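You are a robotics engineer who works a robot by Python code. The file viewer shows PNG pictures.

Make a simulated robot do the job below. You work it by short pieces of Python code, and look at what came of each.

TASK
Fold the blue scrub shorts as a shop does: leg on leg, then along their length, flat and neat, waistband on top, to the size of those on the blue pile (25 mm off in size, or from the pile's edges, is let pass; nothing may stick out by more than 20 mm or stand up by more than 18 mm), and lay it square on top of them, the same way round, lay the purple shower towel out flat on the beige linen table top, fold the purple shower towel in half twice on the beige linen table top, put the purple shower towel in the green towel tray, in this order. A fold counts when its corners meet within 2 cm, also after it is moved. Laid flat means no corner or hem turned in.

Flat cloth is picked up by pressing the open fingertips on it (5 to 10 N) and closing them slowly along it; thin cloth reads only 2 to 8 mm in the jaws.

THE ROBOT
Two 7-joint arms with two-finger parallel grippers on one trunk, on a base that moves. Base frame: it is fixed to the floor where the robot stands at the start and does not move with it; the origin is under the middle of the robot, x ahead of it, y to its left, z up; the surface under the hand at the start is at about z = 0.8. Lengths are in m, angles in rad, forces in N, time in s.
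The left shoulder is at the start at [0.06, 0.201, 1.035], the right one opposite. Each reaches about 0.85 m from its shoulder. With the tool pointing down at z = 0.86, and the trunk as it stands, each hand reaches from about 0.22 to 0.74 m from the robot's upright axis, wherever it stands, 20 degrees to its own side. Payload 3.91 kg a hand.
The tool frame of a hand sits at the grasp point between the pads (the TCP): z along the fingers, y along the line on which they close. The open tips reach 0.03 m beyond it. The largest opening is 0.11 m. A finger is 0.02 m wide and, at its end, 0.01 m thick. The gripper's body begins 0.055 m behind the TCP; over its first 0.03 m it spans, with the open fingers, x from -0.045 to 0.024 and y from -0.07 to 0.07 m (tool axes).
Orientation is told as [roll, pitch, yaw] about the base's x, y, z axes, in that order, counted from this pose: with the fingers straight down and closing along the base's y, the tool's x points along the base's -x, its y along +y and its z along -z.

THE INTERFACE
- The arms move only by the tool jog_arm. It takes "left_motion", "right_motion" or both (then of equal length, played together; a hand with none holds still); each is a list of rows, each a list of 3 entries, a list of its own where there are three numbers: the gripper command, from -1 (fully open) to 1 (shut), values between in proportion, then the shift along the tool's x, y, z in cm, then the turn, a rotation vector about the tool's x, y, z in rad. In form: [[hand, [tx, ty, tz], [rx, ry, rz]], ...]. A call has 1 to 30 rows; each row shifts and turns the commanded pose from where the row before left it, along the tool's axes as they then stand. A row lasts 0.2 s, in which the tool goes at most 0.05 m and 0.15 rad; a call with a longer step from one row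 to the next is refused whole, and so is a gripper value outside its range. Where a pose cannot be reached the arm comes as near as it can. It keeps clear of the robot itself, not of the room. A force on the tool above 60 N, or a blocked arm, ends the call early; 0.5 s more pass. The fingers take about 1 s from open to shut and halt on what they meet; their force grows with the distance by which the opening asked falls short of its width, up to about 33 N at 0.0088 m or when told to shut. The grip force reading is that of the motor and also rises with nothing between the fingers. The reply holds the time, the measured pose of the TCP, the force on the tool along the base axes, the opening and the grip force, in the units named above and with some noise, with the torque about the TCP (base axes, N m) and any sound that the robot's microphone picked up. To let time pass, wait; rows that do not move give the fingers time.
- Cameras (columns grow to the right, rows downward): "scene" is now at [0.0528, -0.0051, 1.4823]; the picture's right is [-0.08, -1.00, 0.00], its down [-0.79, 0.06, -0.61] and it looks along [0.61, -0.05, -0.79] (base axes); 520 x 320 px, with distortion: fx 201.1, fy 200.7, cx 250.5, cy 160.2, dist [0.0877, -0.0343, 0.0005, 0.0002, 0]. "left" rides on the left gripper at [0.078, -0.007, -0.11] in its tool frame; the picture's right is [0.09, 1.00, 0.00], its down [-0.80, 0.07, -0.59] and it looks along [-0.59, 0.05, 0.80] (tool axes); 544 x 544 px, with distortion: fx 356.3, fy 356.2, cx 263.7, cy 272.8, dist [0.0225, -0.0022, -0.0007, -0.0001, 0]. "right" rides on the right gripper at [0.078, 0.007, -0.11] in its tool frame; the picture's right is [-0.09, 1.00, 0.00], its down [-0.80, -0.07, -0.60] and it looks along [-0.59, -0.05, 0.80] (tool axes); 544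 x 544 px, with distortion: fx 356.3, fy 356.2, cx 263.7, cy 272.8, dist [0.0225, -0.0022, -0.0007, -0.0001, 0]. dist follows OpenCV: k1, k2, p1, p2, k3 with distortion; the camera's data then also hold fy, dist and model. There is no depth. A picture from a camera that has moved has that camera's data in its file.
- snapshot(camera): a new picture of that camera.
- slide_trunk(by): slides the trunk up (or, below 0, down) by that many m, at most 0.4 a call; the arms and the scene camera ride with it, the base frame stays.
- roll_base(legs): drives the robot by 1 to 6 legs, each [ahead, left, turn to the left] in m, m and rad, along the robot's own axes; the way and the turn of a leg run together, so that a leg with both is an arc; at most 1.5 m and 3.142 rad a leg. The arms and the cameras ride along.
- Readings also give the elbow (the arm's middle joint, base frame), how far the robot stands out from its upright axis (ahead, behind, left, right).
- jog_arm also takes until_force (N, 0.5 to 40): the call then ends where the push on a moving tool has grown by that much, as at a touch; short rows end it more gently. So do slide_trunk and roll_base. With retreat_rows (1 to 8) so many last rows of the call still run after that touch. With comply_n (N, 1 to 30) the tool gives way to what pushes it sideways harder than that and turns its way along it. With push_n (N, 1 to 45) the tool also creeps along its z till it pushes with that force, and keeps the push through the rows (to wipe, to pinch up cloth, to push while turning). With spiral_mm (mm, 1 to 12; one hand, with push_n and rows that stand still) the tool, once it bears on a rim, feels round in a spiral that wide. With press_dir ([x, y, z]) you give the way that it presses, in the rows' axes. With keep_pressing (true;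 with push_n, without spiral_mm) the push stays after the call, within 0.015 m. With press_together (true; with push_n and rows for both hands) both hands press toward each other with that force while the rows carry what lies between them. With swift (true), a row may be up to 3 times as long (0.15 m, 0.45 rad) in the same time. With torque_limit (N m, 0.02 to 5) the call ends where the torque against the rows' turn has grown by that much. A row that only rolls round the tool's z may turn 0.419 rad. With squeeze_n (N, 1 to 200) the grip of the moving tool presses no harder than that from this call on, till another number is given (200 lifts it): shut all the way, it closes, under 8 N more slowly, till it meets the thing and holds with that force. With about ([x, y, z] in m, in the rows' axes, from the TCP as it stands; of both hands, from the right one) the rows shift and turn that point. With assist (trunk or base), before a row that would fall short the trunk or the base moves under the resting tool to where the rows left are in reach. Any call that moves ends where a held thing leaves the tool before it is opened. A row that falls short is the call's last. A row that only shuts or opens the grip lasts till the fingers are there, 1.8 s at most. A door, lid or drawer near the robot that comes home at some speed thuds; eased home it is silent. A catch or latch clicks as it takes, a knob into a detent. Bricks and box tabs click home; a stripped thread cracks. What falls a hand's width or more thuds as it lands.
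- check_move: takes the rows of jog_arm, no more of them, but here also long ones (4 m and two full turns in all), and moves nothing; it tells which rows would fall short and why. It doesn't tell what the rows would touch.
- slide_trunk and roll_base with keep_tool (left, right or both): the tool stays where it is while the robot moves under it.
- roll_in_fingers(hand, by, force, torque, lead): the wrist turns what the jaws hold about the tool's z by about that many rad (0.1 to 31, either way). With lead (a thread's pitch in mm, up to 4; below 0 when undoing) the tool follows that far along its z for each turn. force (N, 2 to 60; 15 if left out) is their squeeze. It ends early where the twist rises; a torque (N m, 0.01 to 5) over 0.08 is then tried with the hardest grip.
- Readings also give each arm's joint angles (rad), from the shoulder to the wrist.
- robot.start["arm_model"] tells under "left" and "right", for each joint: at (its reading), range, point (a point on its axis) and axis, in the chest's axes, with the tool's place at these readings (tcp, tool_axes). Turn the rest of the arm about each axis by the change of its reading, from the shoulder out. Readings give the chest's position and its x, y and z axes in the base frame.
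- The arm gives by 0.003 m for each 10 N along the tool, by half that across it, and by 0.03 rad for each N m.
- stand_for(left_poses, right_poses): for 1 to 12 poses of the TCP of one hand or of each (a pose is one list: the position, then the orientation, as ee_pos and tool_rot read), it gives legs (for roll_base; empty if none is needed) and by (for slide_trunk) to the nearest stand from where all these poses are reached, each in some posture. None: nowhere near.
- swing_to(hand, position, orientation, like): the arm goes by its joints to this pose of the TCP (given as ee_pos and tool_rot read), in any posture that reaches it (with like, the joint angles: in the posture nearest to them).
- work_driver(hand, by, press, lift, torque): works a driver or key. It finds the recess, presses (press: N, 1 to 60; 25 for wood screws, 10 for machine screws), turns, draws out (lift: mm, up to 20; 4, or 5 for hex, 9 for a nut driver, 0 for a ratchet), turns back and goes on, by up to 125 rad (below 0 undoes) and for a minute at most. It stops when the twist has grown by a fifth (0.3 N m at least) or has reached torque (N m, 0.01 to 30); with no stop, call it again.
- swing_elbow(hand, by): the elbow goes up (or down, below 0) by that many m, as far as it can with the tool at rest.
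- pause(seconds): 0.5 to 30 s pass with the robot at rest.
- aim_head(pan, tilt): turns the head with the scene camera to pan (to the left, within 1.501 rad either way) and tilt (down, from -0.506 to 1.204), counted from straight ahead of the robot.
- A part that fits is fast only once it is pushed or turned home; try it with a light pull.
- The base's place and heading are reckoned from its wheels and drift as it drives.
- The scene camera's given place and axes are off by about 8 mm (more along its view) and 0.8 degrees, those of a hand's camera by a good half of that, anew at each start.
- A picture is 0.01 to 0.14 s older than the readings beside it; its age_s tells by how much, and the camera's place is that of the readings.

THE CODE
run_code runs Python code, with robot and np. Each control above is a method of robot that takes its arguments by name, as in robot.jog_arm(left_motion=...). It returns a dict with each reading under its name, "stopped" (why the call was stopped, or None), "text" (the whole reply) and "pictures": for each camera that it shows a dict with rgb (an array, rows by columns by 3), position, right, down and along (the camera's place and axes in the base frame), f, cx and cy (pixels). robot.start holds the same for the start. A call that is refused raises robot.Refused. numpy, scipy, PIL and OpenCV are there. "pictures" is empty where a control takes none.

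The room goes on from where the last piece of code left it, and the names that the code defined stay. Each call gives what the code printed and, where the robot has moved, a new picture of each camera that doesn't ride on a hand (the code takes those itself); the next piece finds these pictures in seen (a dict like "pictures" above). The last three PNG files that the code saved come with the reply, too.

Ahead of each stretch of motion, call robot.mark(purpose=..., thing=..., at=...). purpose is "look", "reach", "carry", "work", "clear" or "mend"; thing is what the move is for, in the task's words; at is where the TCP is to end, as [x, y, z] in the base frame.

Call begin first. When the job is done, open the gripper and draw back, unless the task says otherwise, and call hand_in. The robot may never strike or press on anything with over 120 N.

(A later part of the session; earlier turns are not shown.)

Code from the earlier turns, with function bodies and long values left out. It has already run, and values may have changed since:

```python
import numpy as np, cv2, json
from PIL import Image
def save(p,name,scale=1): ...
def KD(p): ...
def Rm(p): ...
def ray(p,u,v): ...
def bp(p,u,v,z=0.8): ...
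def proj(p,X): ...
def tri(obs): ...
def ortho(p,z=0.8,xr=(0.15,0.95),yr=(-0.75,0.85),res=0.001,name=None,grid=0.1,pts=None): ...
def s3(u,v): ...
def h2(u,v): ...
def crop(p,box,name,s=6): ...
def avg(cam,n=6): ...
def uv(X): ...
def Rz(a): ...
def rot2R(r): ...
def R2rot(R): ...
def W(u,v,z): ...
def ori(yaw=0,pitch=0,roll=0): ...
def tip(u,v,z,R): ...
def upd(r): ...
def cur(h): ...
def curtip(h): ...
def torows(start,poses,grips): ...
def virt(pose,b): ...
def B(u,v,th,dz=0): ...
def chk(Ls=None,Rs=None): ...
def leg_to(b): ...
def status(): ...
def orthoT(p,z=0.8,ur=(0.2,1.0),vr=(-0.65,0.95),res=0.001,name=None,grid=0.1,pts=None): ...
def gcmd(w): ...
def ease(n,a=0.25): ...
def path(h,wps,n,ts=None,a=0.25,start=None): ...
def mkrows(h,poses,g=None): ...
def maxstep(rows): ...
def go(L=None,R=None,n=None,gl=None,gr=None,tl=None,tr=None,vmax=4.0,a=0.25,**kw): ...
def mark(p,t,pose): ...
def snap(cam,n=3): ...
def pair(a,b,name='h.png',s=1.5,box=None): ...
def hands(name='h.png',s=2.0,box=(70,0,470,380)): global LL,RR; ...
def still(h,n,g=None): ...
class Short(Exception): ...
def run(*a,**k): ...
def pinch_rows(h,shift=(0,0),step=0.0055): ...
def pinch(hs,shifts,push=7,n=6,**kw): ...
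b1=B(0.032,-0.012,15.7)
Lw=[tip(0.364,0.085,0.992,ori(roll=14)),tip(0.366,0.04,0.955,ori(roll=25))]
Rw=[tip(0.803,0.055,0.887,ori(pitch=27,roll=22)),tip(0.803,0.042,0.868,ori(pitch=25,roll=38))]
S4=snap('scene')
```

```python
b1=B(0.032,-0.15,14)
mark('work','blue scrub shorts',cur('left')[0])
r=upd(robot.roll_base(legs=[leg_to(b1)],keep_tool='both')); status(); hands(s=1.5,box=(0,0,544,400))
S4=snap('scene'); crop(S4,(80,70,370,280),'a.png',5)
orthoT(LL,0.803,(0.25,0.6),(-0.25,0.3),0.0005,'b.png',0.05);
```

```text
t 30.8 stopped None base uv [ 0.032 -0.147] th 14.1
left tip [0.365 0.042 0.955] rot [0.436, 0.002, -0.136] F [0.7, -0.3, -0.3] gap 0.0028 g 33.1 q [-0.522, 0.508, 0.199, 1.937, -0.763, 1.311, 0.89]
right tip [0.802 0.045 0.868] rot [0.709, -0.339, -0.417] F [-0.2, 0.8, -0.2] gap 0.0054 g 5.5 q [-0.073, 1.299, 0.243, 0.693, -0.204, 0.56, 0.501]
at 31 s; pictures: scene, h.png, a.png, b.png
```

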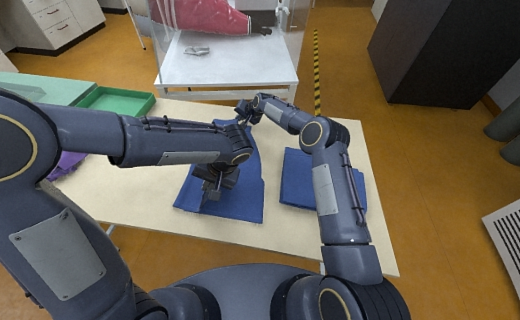

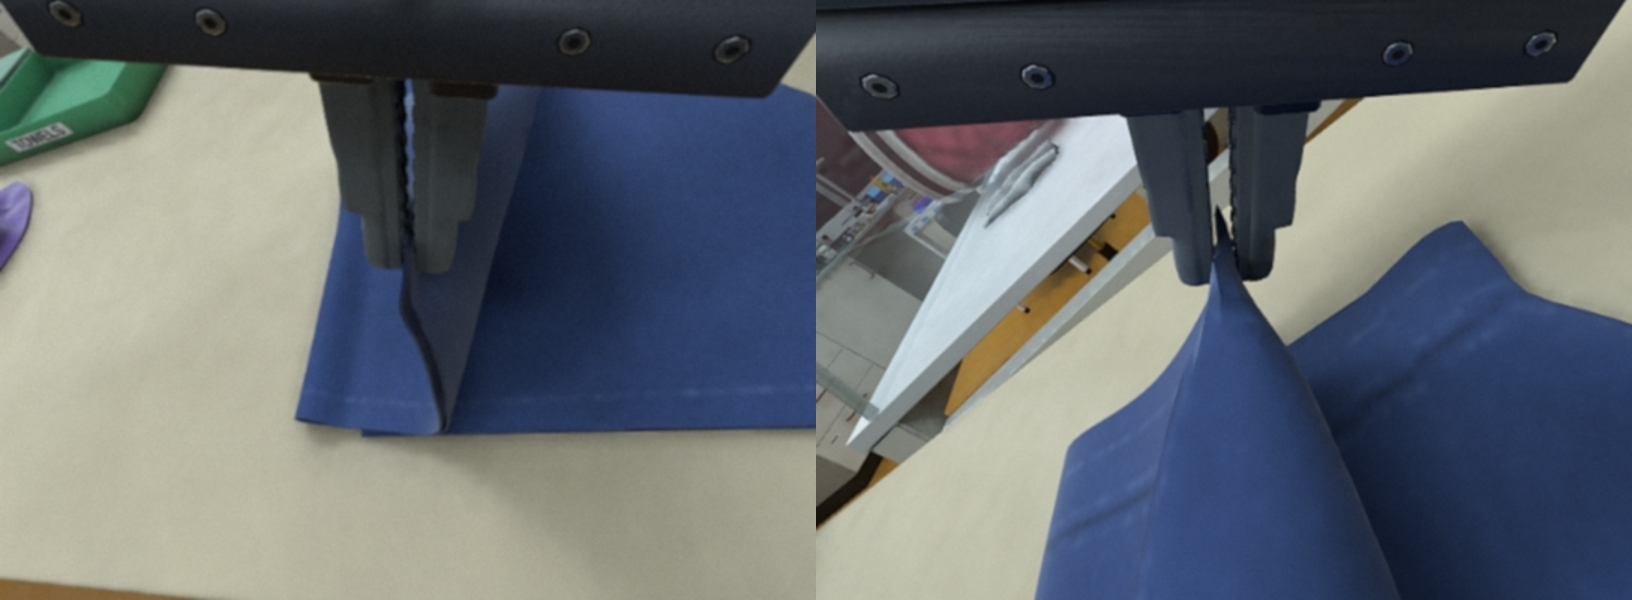

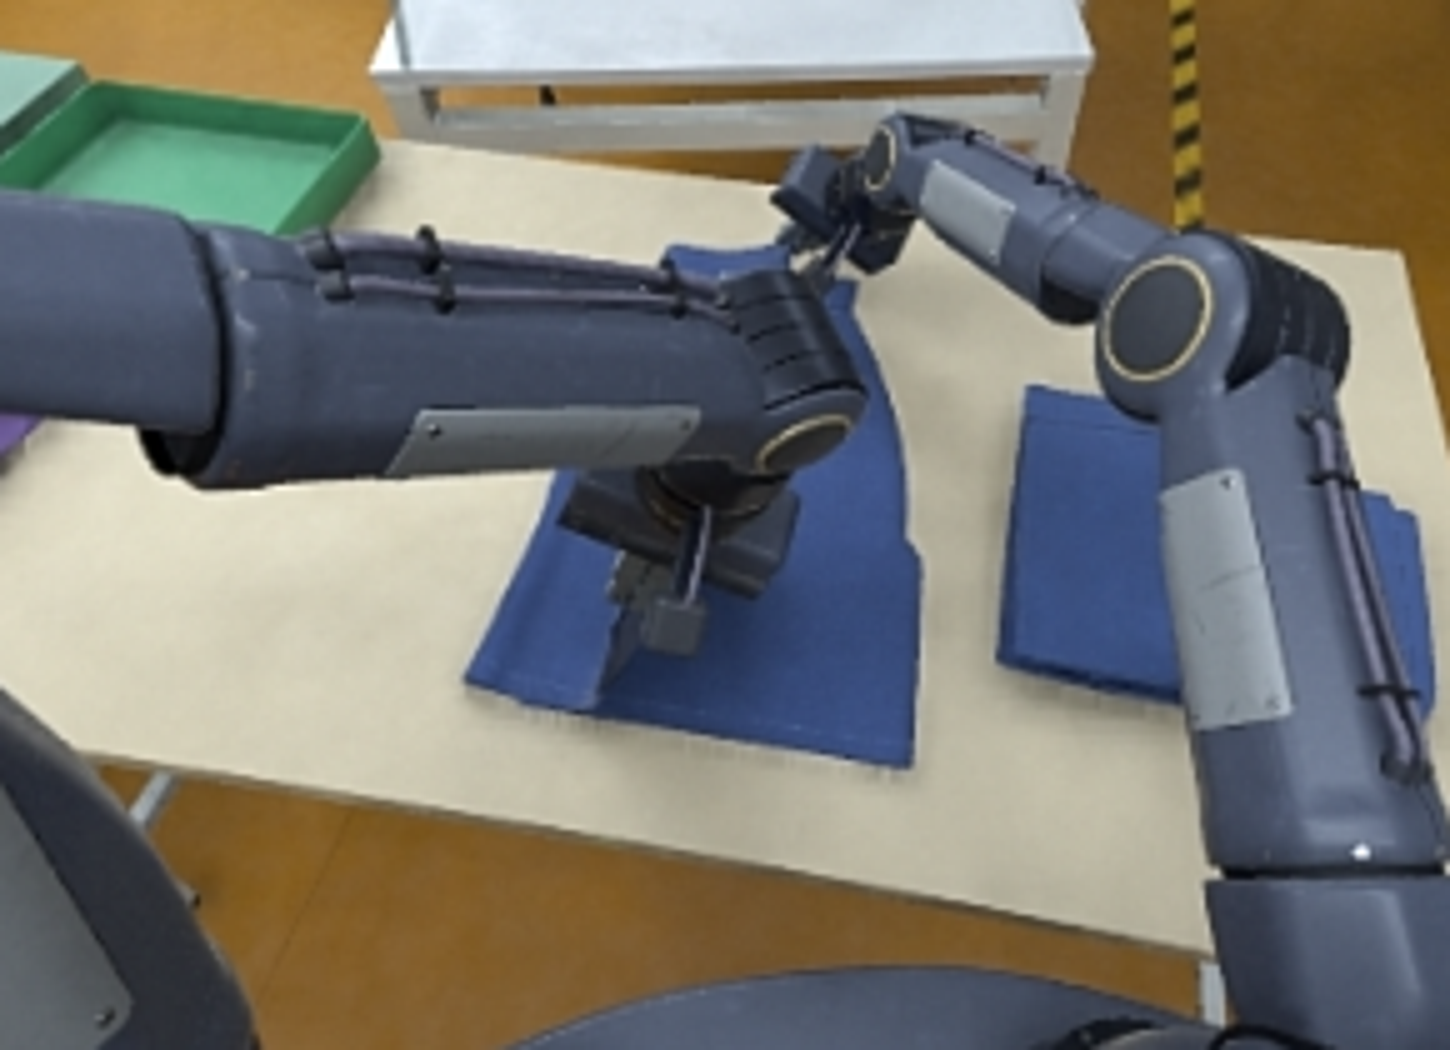

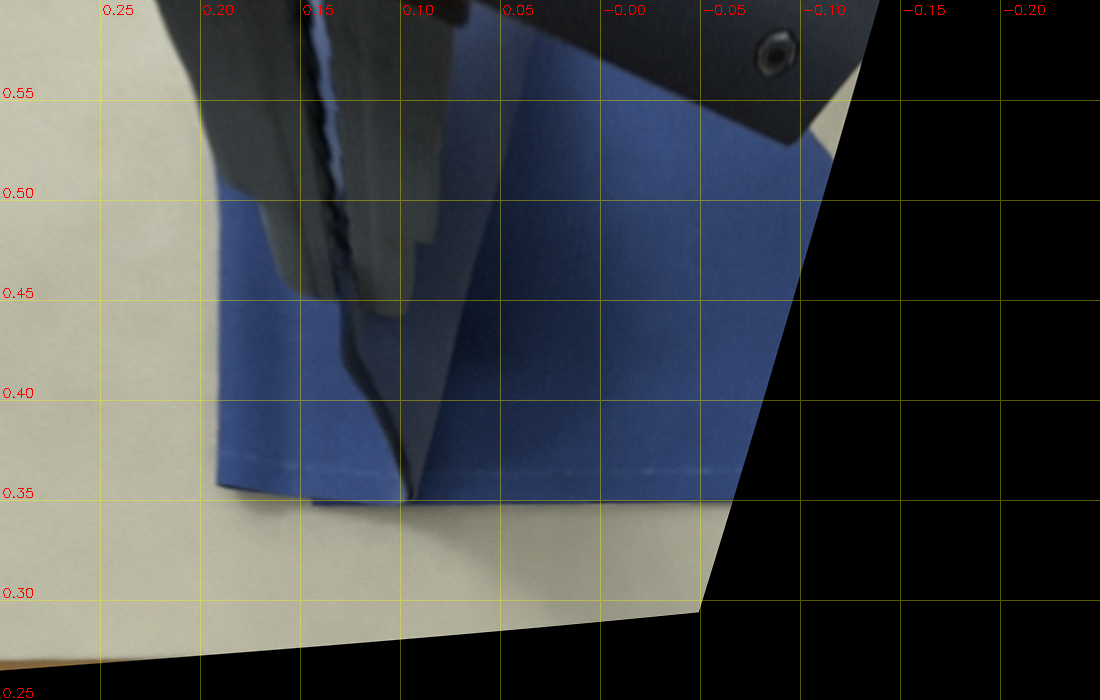

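```python
Lw=[tip(0.365,-0.035,0.925,ori(roll=27)),tip(0.364,-0.098,0.845,ori(roll=28))]
Rw=[tip(0.805,0.031,0.856,ori(pitch=25,roll=36)),tip(0.807,0.022,0.838,ori(pitch=25,roll=34))]
mark('work','blue scrub shorts',Lw[-1])
r=go(Lw,Rw,n=11,tl=[.45,1],tr=[.45,1]); status(); hands(s=1.5,box=(0,0,544,400))
S4=snap('scene'); crop(S4,(80,70,370,280),'a.png',5)
orthoT(LL,0.803,(0.25,0.6),(-0.25,0.3),0.0005,'b.png',0.05);
```

```text
CHECK: left hand would fall short: row 9, 10 (row 9: the arm would meet the other arm; short by 0.01 m and 0.0 rad; the last pose is in reach with the trunk moved by 0.05 m; with assist the robot looks for a place from which the rows are in reach) [(np.float64(2.304939128564226), np.float64(0.009490536082124622)), (np.float64(0.4738592712292667), np.float64(0.008884379144439085))]
Traceback (most recent call last):
  File "code19", line 5, in <module>
    r=go(Lw,Rw,n=11,tl=[.45,1],tr=[.45,1]); status(); hands(s=1.5,box=(0,0,544,400))
  File "code8", line 42, in go
    return run(path('left',L,n,tl,a) if L else None,path('right',R,n,tr,a) if R else None,gl,gr,**kw)
  File "code11", line 6, in run
    if r is None and not k.get('dry'): raise Short()
                                       ^^^^^^^^^^^^^
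Short
at 31 s; pictures: scene
```

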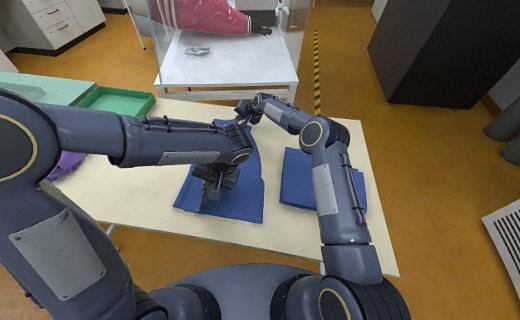

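```python
Lw=[tip(0.365,-0.035,0.925,ori(roll=22)),tip(0.364,-0.098,0.845,ori(roll=21))]
Rw=[tip(0.805,0.031,0.856,ori(pitch=25,roll=38)),tip(0.807,0.022,0.838,ori(pitch=25,roll=38))]
go(Lw+[tip(0.364,-0.118,0.812,ori(roll=20))],Rw+[tip(0.807,0.012,0.82,ori(pitch=25,roll=38))],n=16,tl=[.4,.8,1],tr=[.4,.8,1],dry=True)
r=go(Lw,Rw,n=11,tl=[.45,1],tr=[.45,1]); status(); hands(s=1.5,box=(0,0,544,400))
S4=snap('scene'); crop(S4,(80,70,370,280),'a.png',5)
orthoT(LL,0.803,(0.25,0.6),(-0.25,0.3),0.0005,'b.png',0.05);
```

```text
CHECK: every row is in reach [(np.float64(2.32105505650005), np.float64(0.010852595943568247)), (np.float64(0.7117461437533326), np.float64(0.0009425977665469525))]
t 33.5 stopped None base uv [ 0.032 -0.146] th 14.1
left tip [ 0.364 -0.098  0.845] rot [0.37, -0.002, -0.136] F [0.9, 0.6, 0.0] gap 0.0028 g 32.8 q [-0.731, 0.935, 0.206, 1.799, -0.749, 1.122, 1.215]
right tip [0.807 0.022 0.837] rot [0.71, -0.339, -0.417] F [0.2, 0.5, 0.0] gap 0.0054 g 6.0 q [-0.009, 1.318, 0.271, 0.728, -0.195, 0.515, 0.433]
at 34 s; pictures: scene, h.png, a.png, b.png
```

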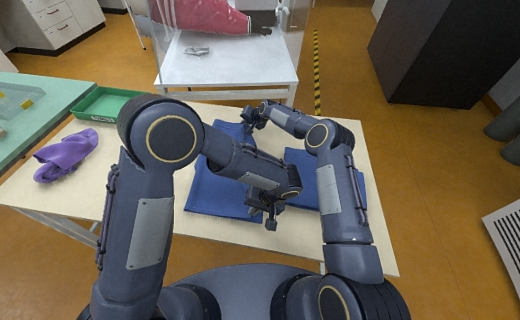

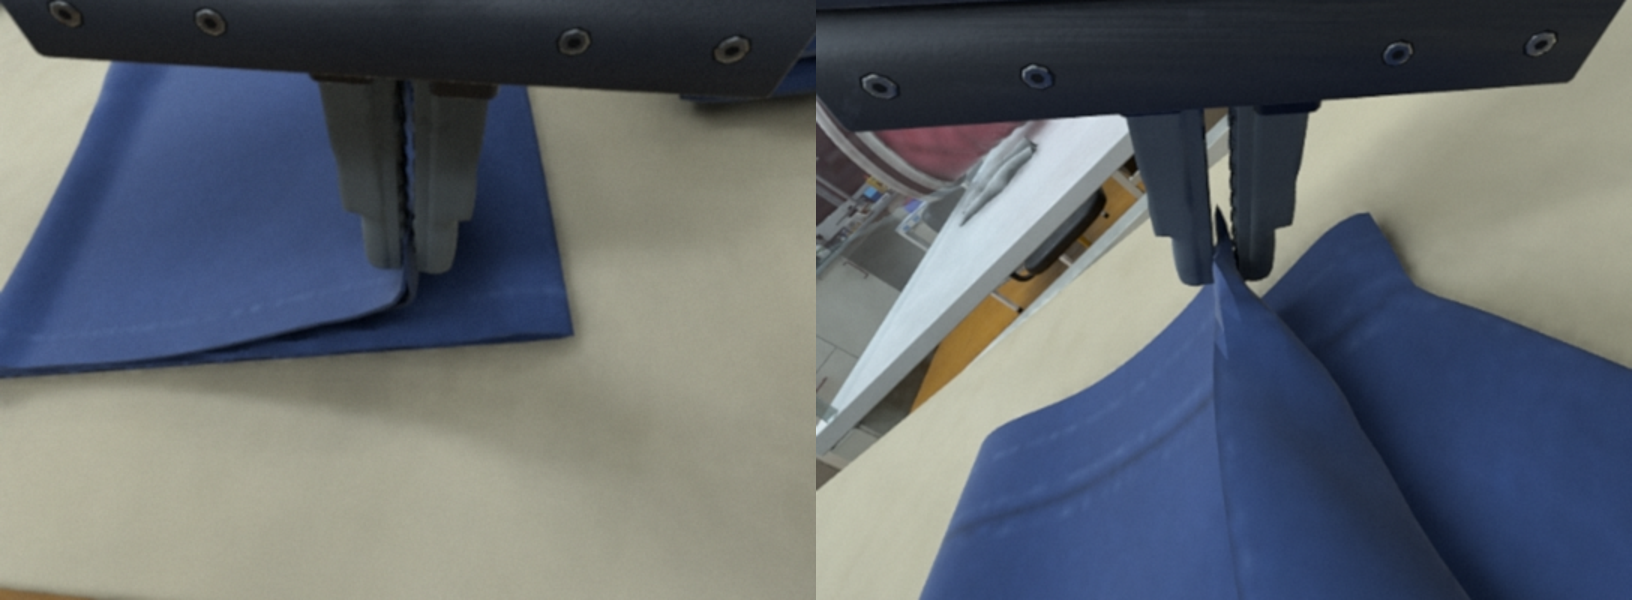

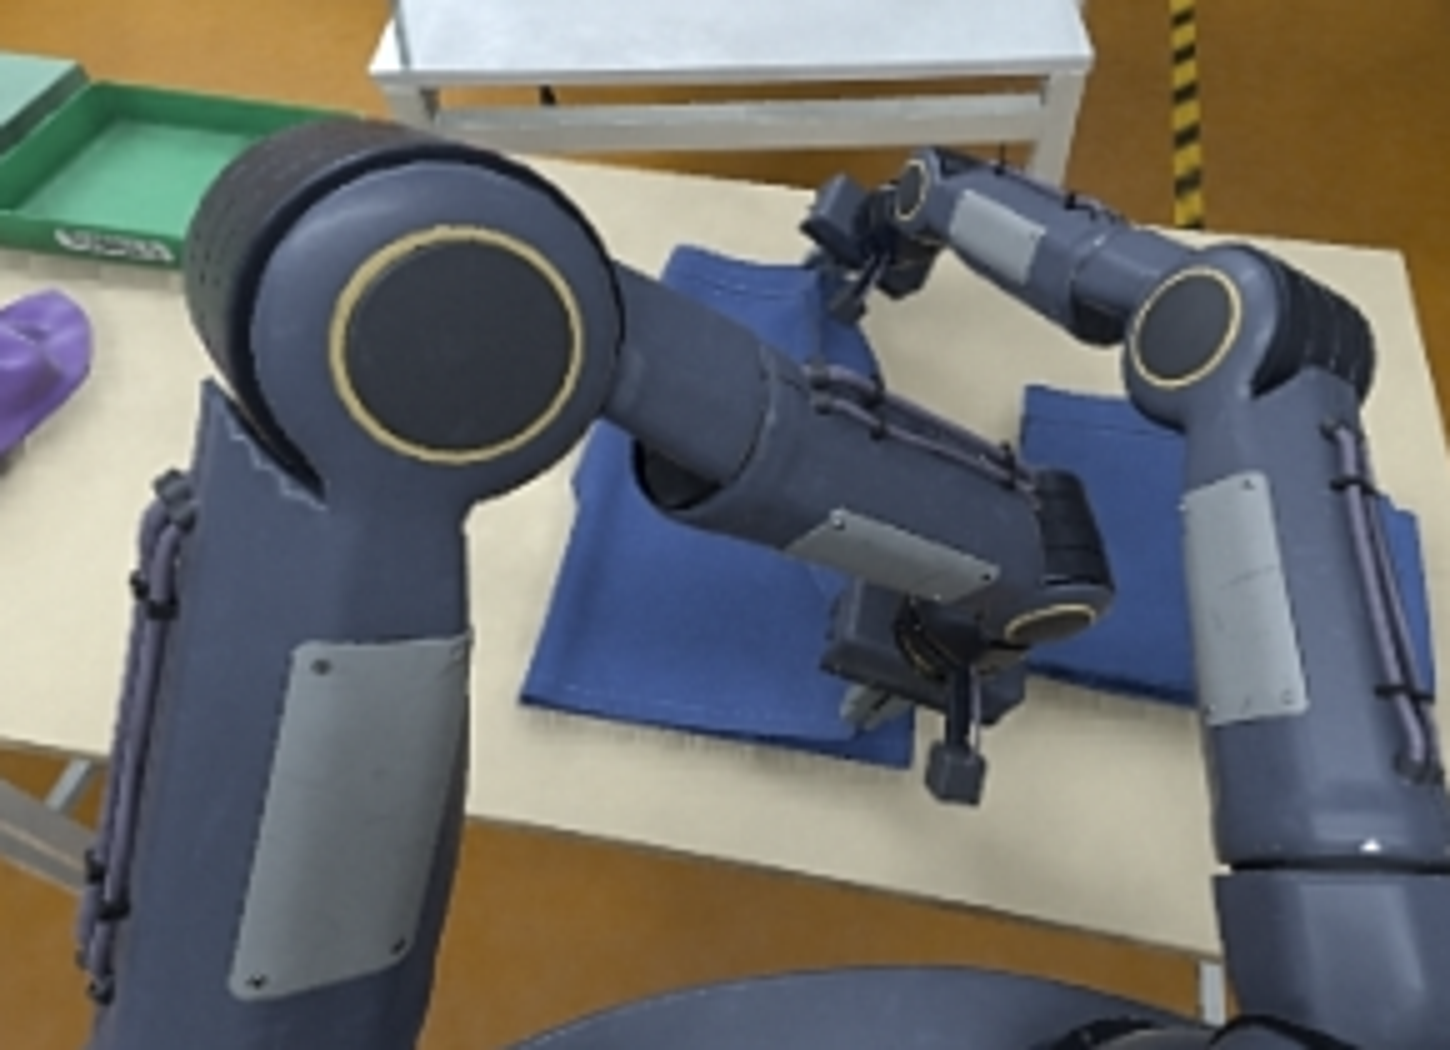

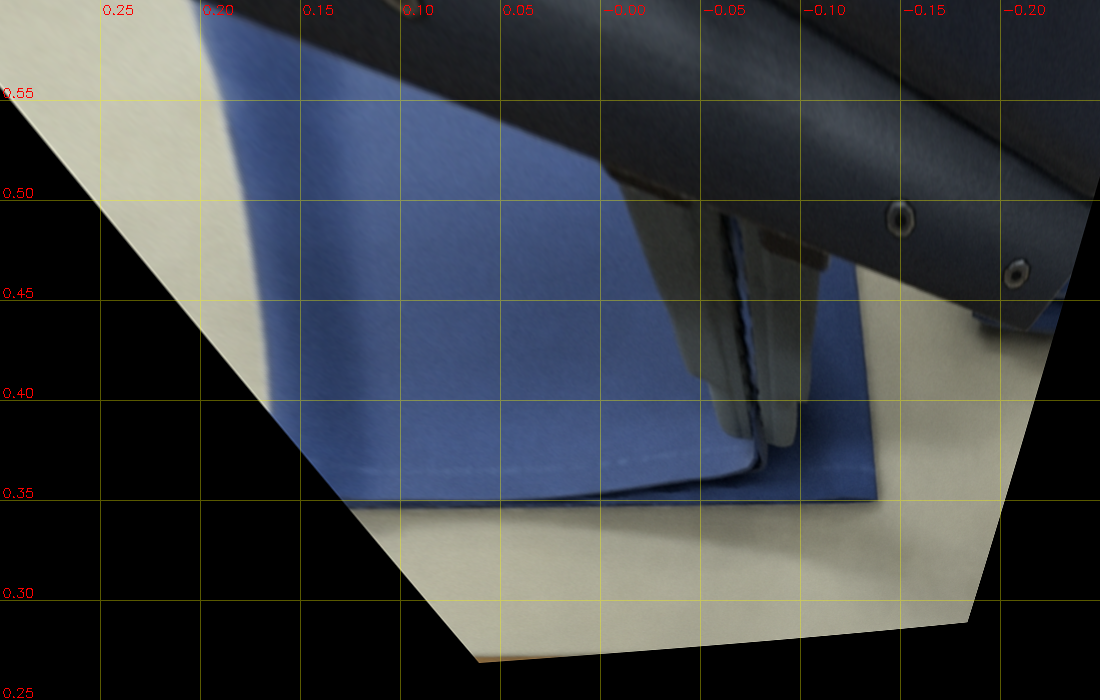

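```python
S4=snap('scene',6)
orthoT(S4,0.803,(0.3,0.6),(-0.2,0.25),0.0004,'a.png',0.05);
orthoT(RR,0.806,(0.7,0.9),(-0.1,0.25),0.0003,'c.png',0.02);
```

```text
at 34 s; pictures: a.png, c.png
```

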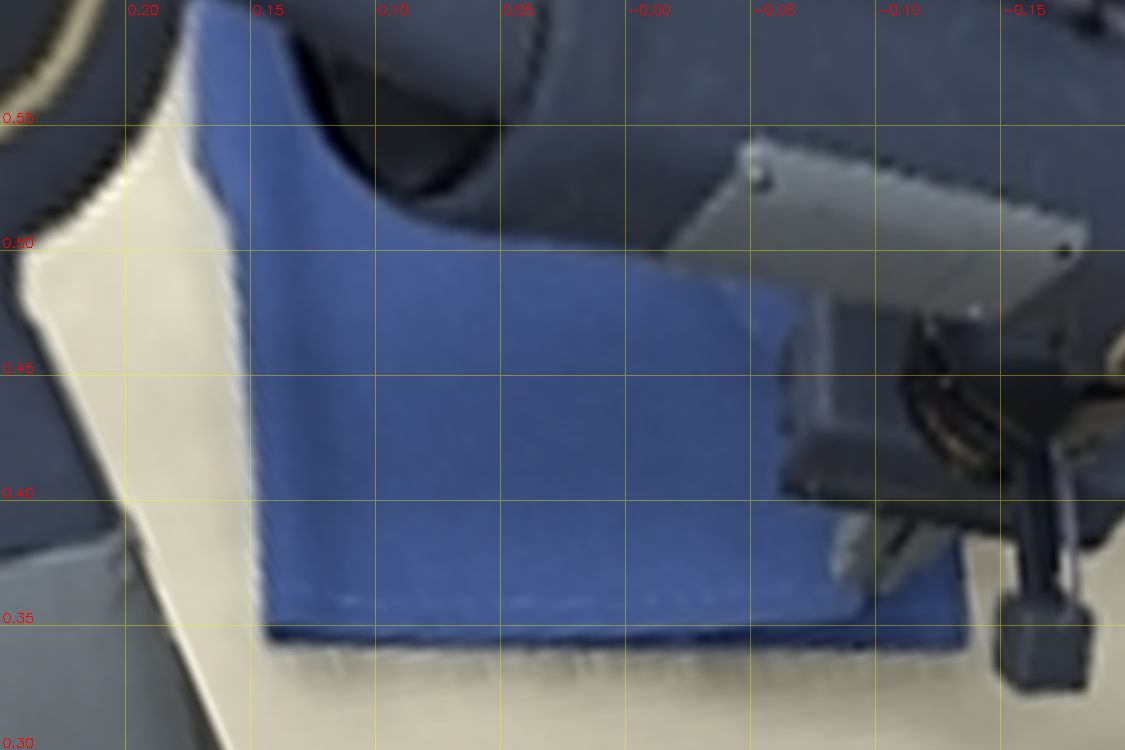

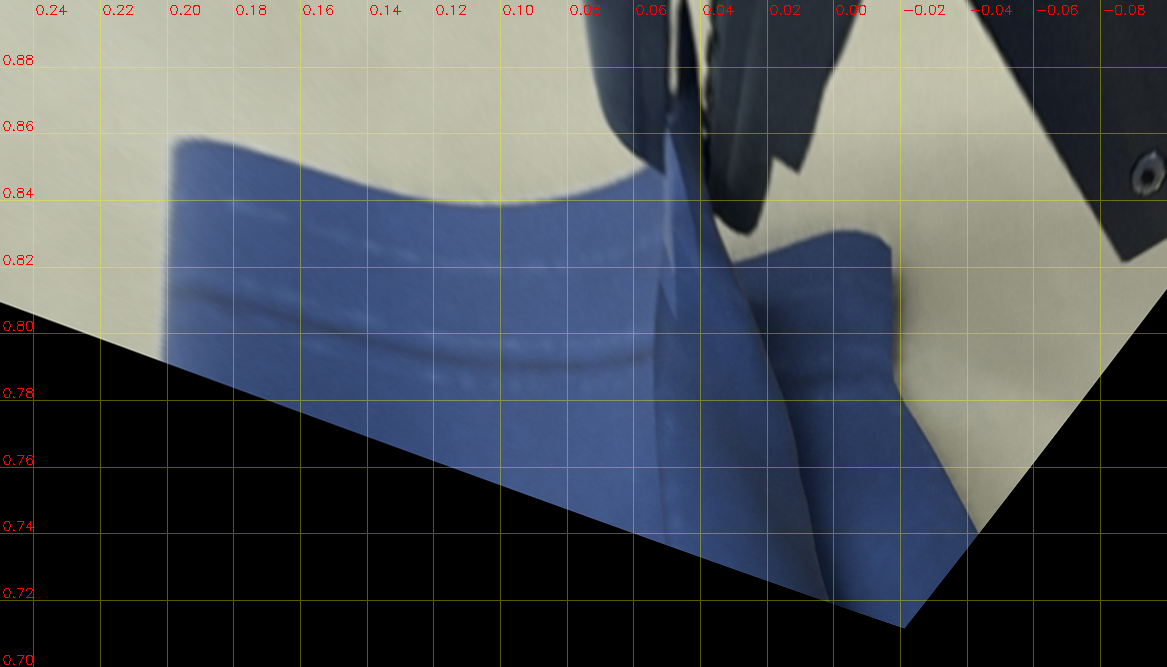

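```python
Lw=[tip(0.364,-0.106,0.816,ori(roll=21))]
Rw=[tip(0.807,0.017,0.826,ori(pitch=25,roll=38))]
mark('work','blue scrub shorts',Lw[-1])
r=go(Lw,Rw,n=4); status()
mark('clear','blue scrub shorts',tip(0.364,-0.116,0.826,ori(roll=21)))
r=go([tip(0.364,-0.110,0.821,ori(roll=21))],[tip(0.806,0.010,0.833,ori(pitch=25,roll=38))],n=4,gl=gcmd(0.022),gr=gcmd(0.028),a=0); status()
hands(s=1.5,box=(0,0,544,400))
```

```text
t 34.8 stopped None base uv [ 0.032 -0.146] th 14.1
left tip [ 0.364 -0.106  0.817] rot [0.363, -0.002, -0.134] F [0.7, 0.6, 0.4] gap 0.0028 g 32.6 q [-0.742, 1.007, 0.185, 1.791, -0.771, 1.061, 1.251]
right tip [0.808 0.017 0.826] rot [0.71, -0.337, -0.408] F [0.3, 0.8, 0.0] gap 0.0054 g 5.7 q [0.014, 1.333, 0.288, 0.728, -0.194, 0.51, 0.4]
t 36.0 stopped None base uv [ 0.032 -0.146] th 14.1
left tip [ 0.364 -0.111  0.821] rot [0.363, 0.0, -0.134] F [0.2, 0.0, 0.0] gap 0.0217 g 0.1 q [-0.731, 1.009, 0.213, 1.777, -0.778, 1.087, 1.258]
right tip [0.806 0.01  0.833] rot [0.714, -0.344, -0.419] F [0.4, 0.4, 0.0] gap 0.0284 g 0.0 q [0.023, 1.299, 0.281, 0.782, -0.194, 0.482, 0.407]
at 36 s; pictures: scene, h.png
```

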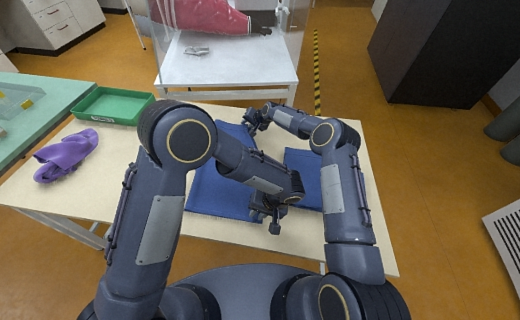

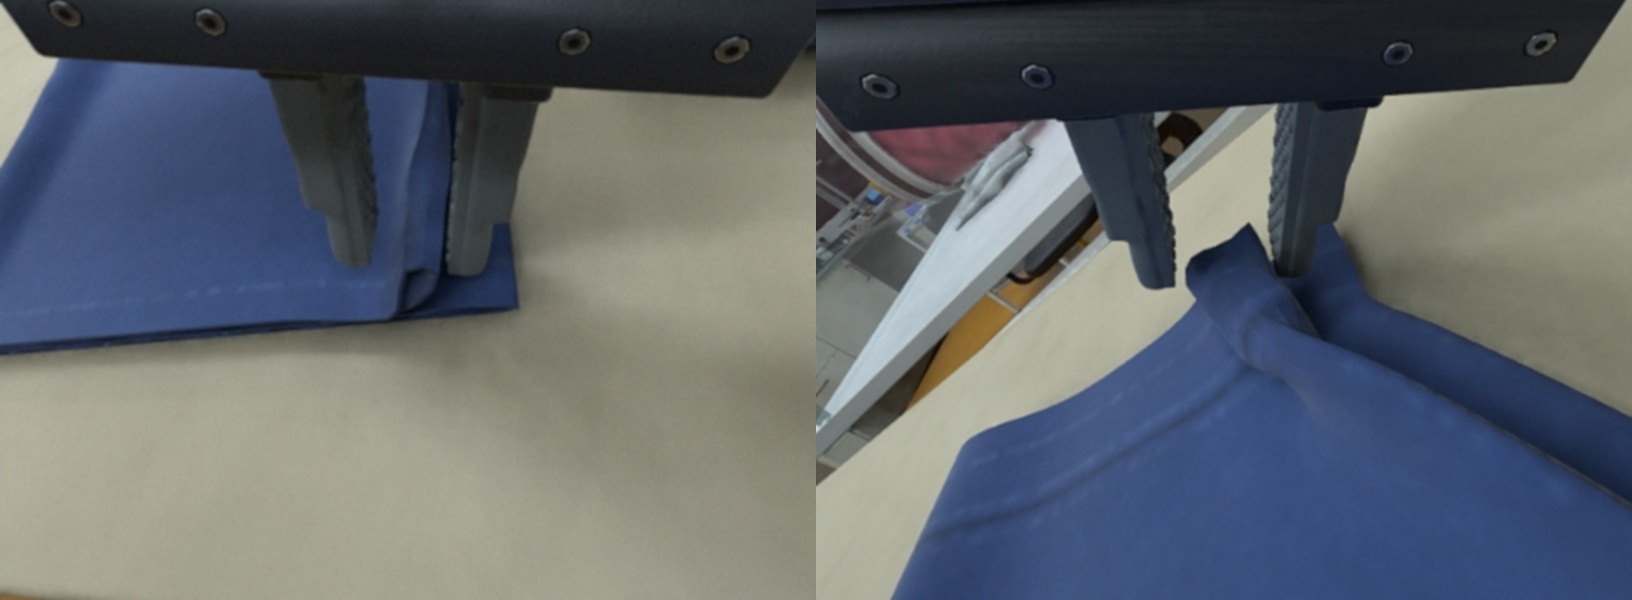

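```python
Lw=[tip(0.364,-0.128,0.85,ori(roll=17)),tip(0.39,-0.09,0.92,ori(yaw=-15,roll=8)),tip(0.554,0.17,0.98,ori(yaw=-90))]
Rw=[tip(0.80,-0.02,0.86,ori(pitch=25,roll=36)),tip(0.77,-0.07,0.92,ori(yaw=15,pitch=20,roll=25)),tip(0.554,-0.11,0.98,ori(yaw=90))]
mark('clear','blue scrub shorts',Lw[-1])
r=go(Lw,Rw,n=20,tl=[.14,.32,1],tr=[.14,.32,1],gl=gcmd(0.05),gr=gcmd(0.05),a=0.15); status(); hands(s=1.5,box=(0,0,544,400))
S5=snap('scene',5); crop(S5,(100,70,390,280),'a.png',5)
ims=[orthoT(p,0.806,(0.3,0.9),(-0.2,0.25),0.0008,'t.png',0.05) is None or np.array(Image.open('t.png')) for p in (S5,LL,RR)]
Image.fromarray(np.hstack(ims)).save('b.png'); pair(LL,RR,'h.png',1.5,(0,0,544,400)); crop(S5,(100,70,390,280),'a.png',5)
```

```text
t 41.1 stopped None base uv [ 0.032 -0.146] th 14.1
left tip [0.554 0.17  0.981] rot [-0.004, 0.005, -1.705] F [0.0, -0.1, -0.2] gap 0.0497 g 0.0 q [0.141, 0.808, 0.6, 1.105, -0.759, 1.496, -1.365]
right tip [ 0.554 -0.111  0.981] rot [0.005, 0.0, 1.435] F [0.0, 0.3, 0.0] gap 0.0504 g 0.0 q [-0.091, 0.674, 0.414, 1.384, -0.583, 1.339, -0.682]
at 41 s; pictures: scene, b.png, h.png, a.png
```

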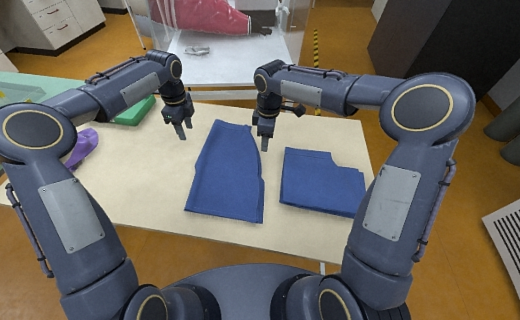

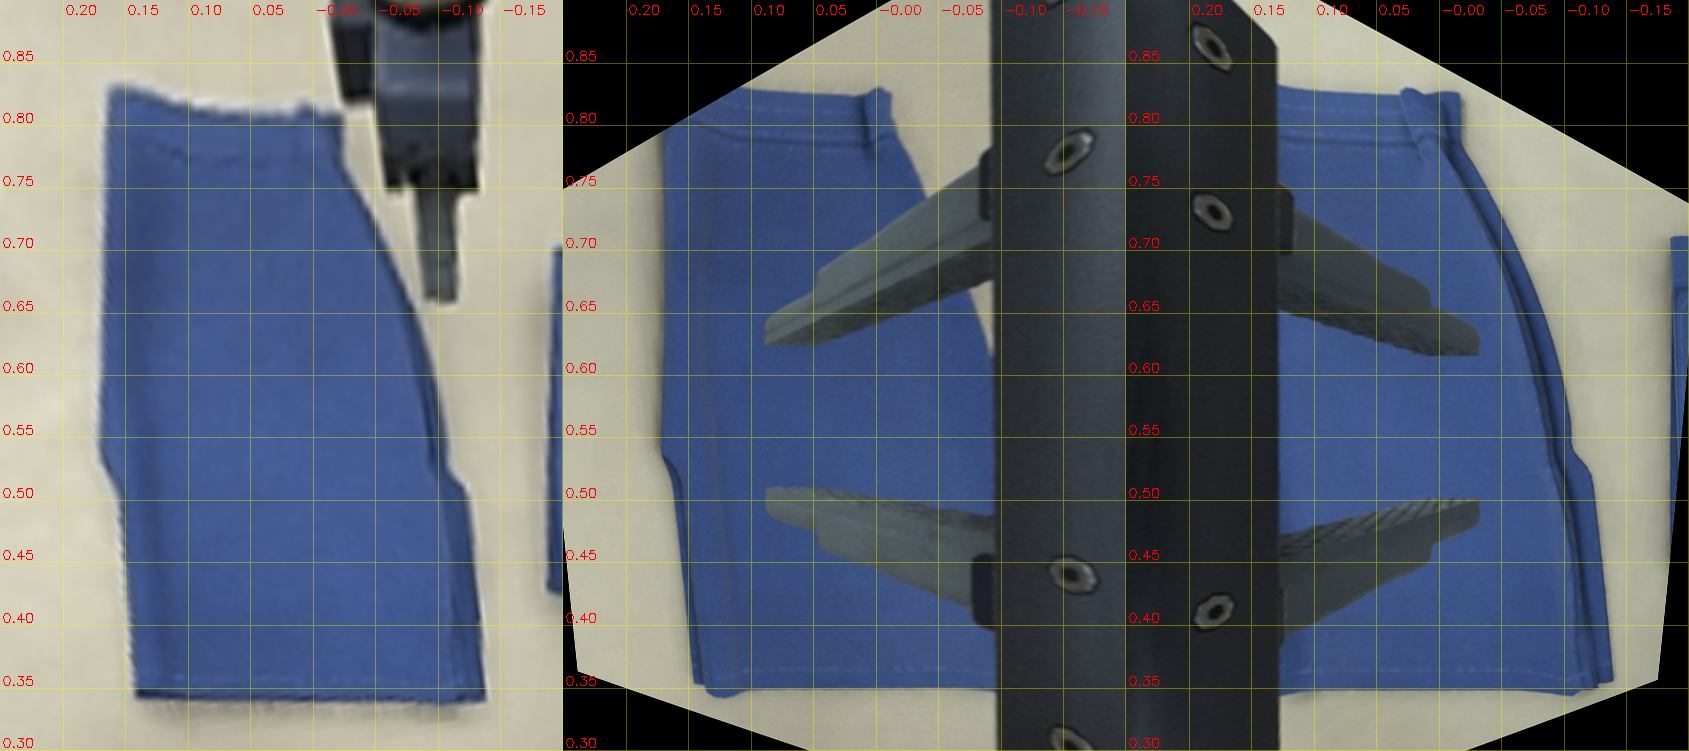

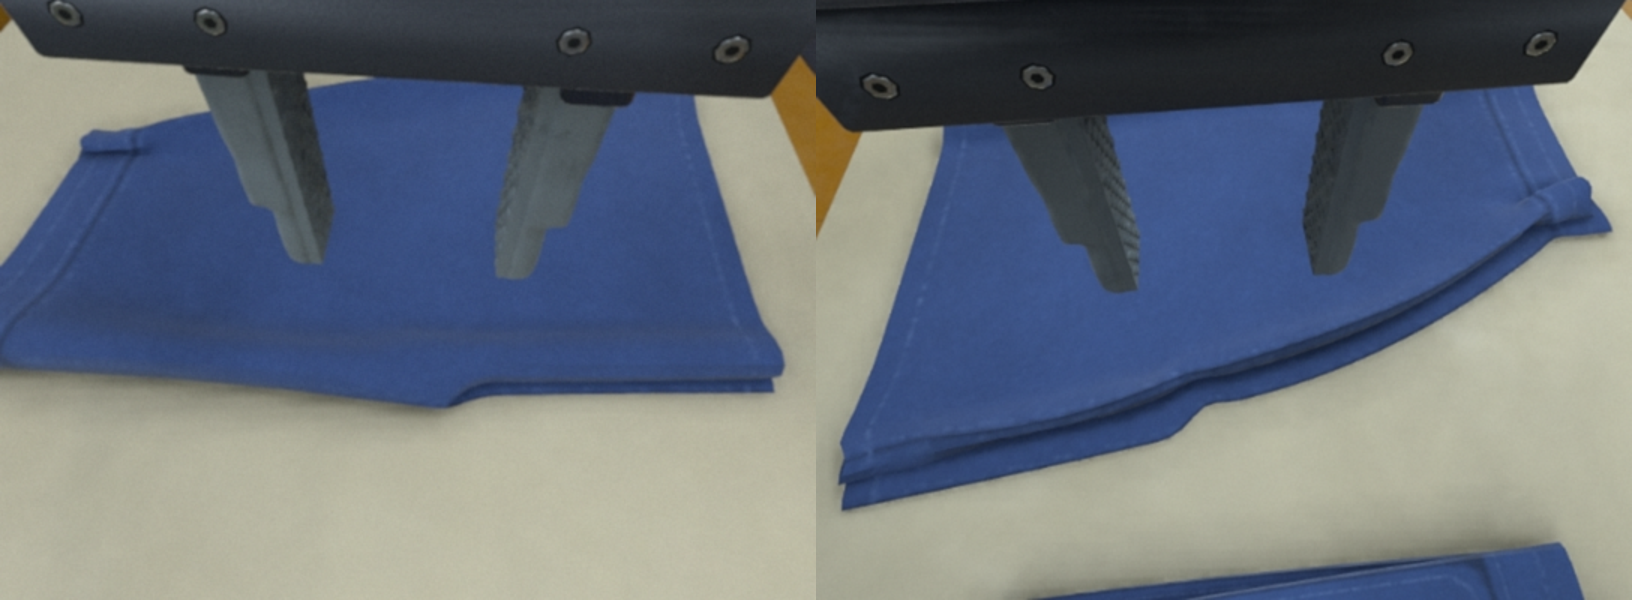

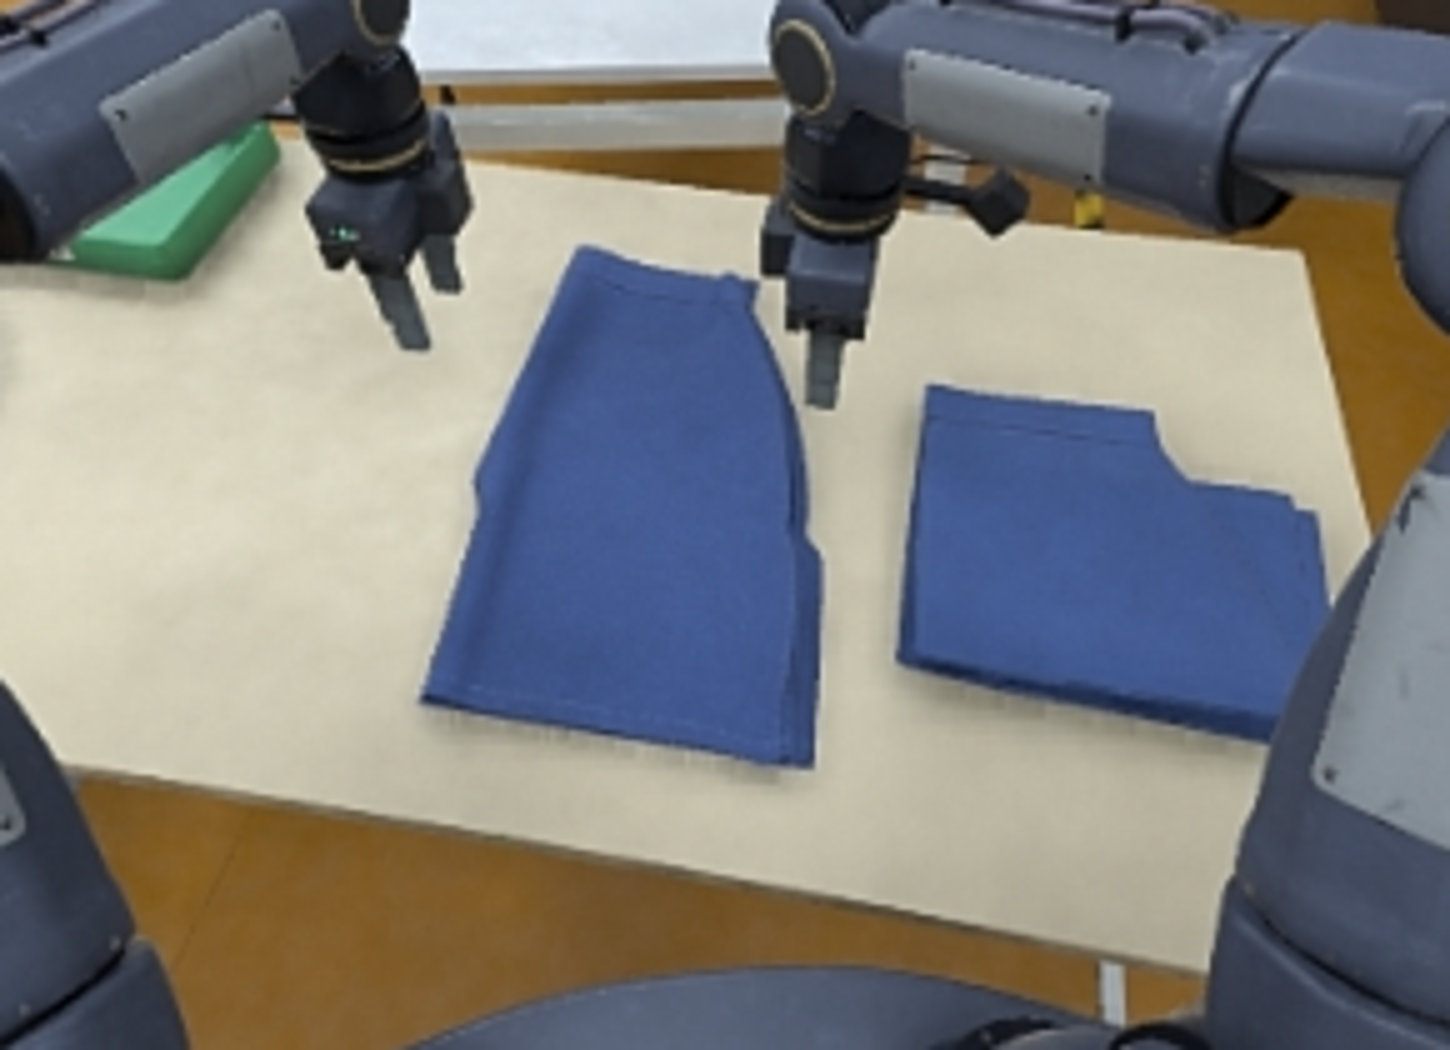

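```python
LL=snap('left',8);RR=snap('right',8)
def zoom(p,box,name,s=5,gain=1.6):
    im=Image.fromarray(np.clip(p['rgb'].astype(float)*gain,0,255).astype(np.uint8)).crop(box).rotate(180); im.resize((int(im.width*s),int(im.height*s)),Image.BICUBIC).save(name)
zoom(RR,(320,40,544,200),'a.png',7); zoom(RR,(0,160,200,320),'b.png',7); zoom(LL,(400,250,520,340),'c.png',9)
```

```text
at 41 s; pictures: a.png, b.png, c.png
```

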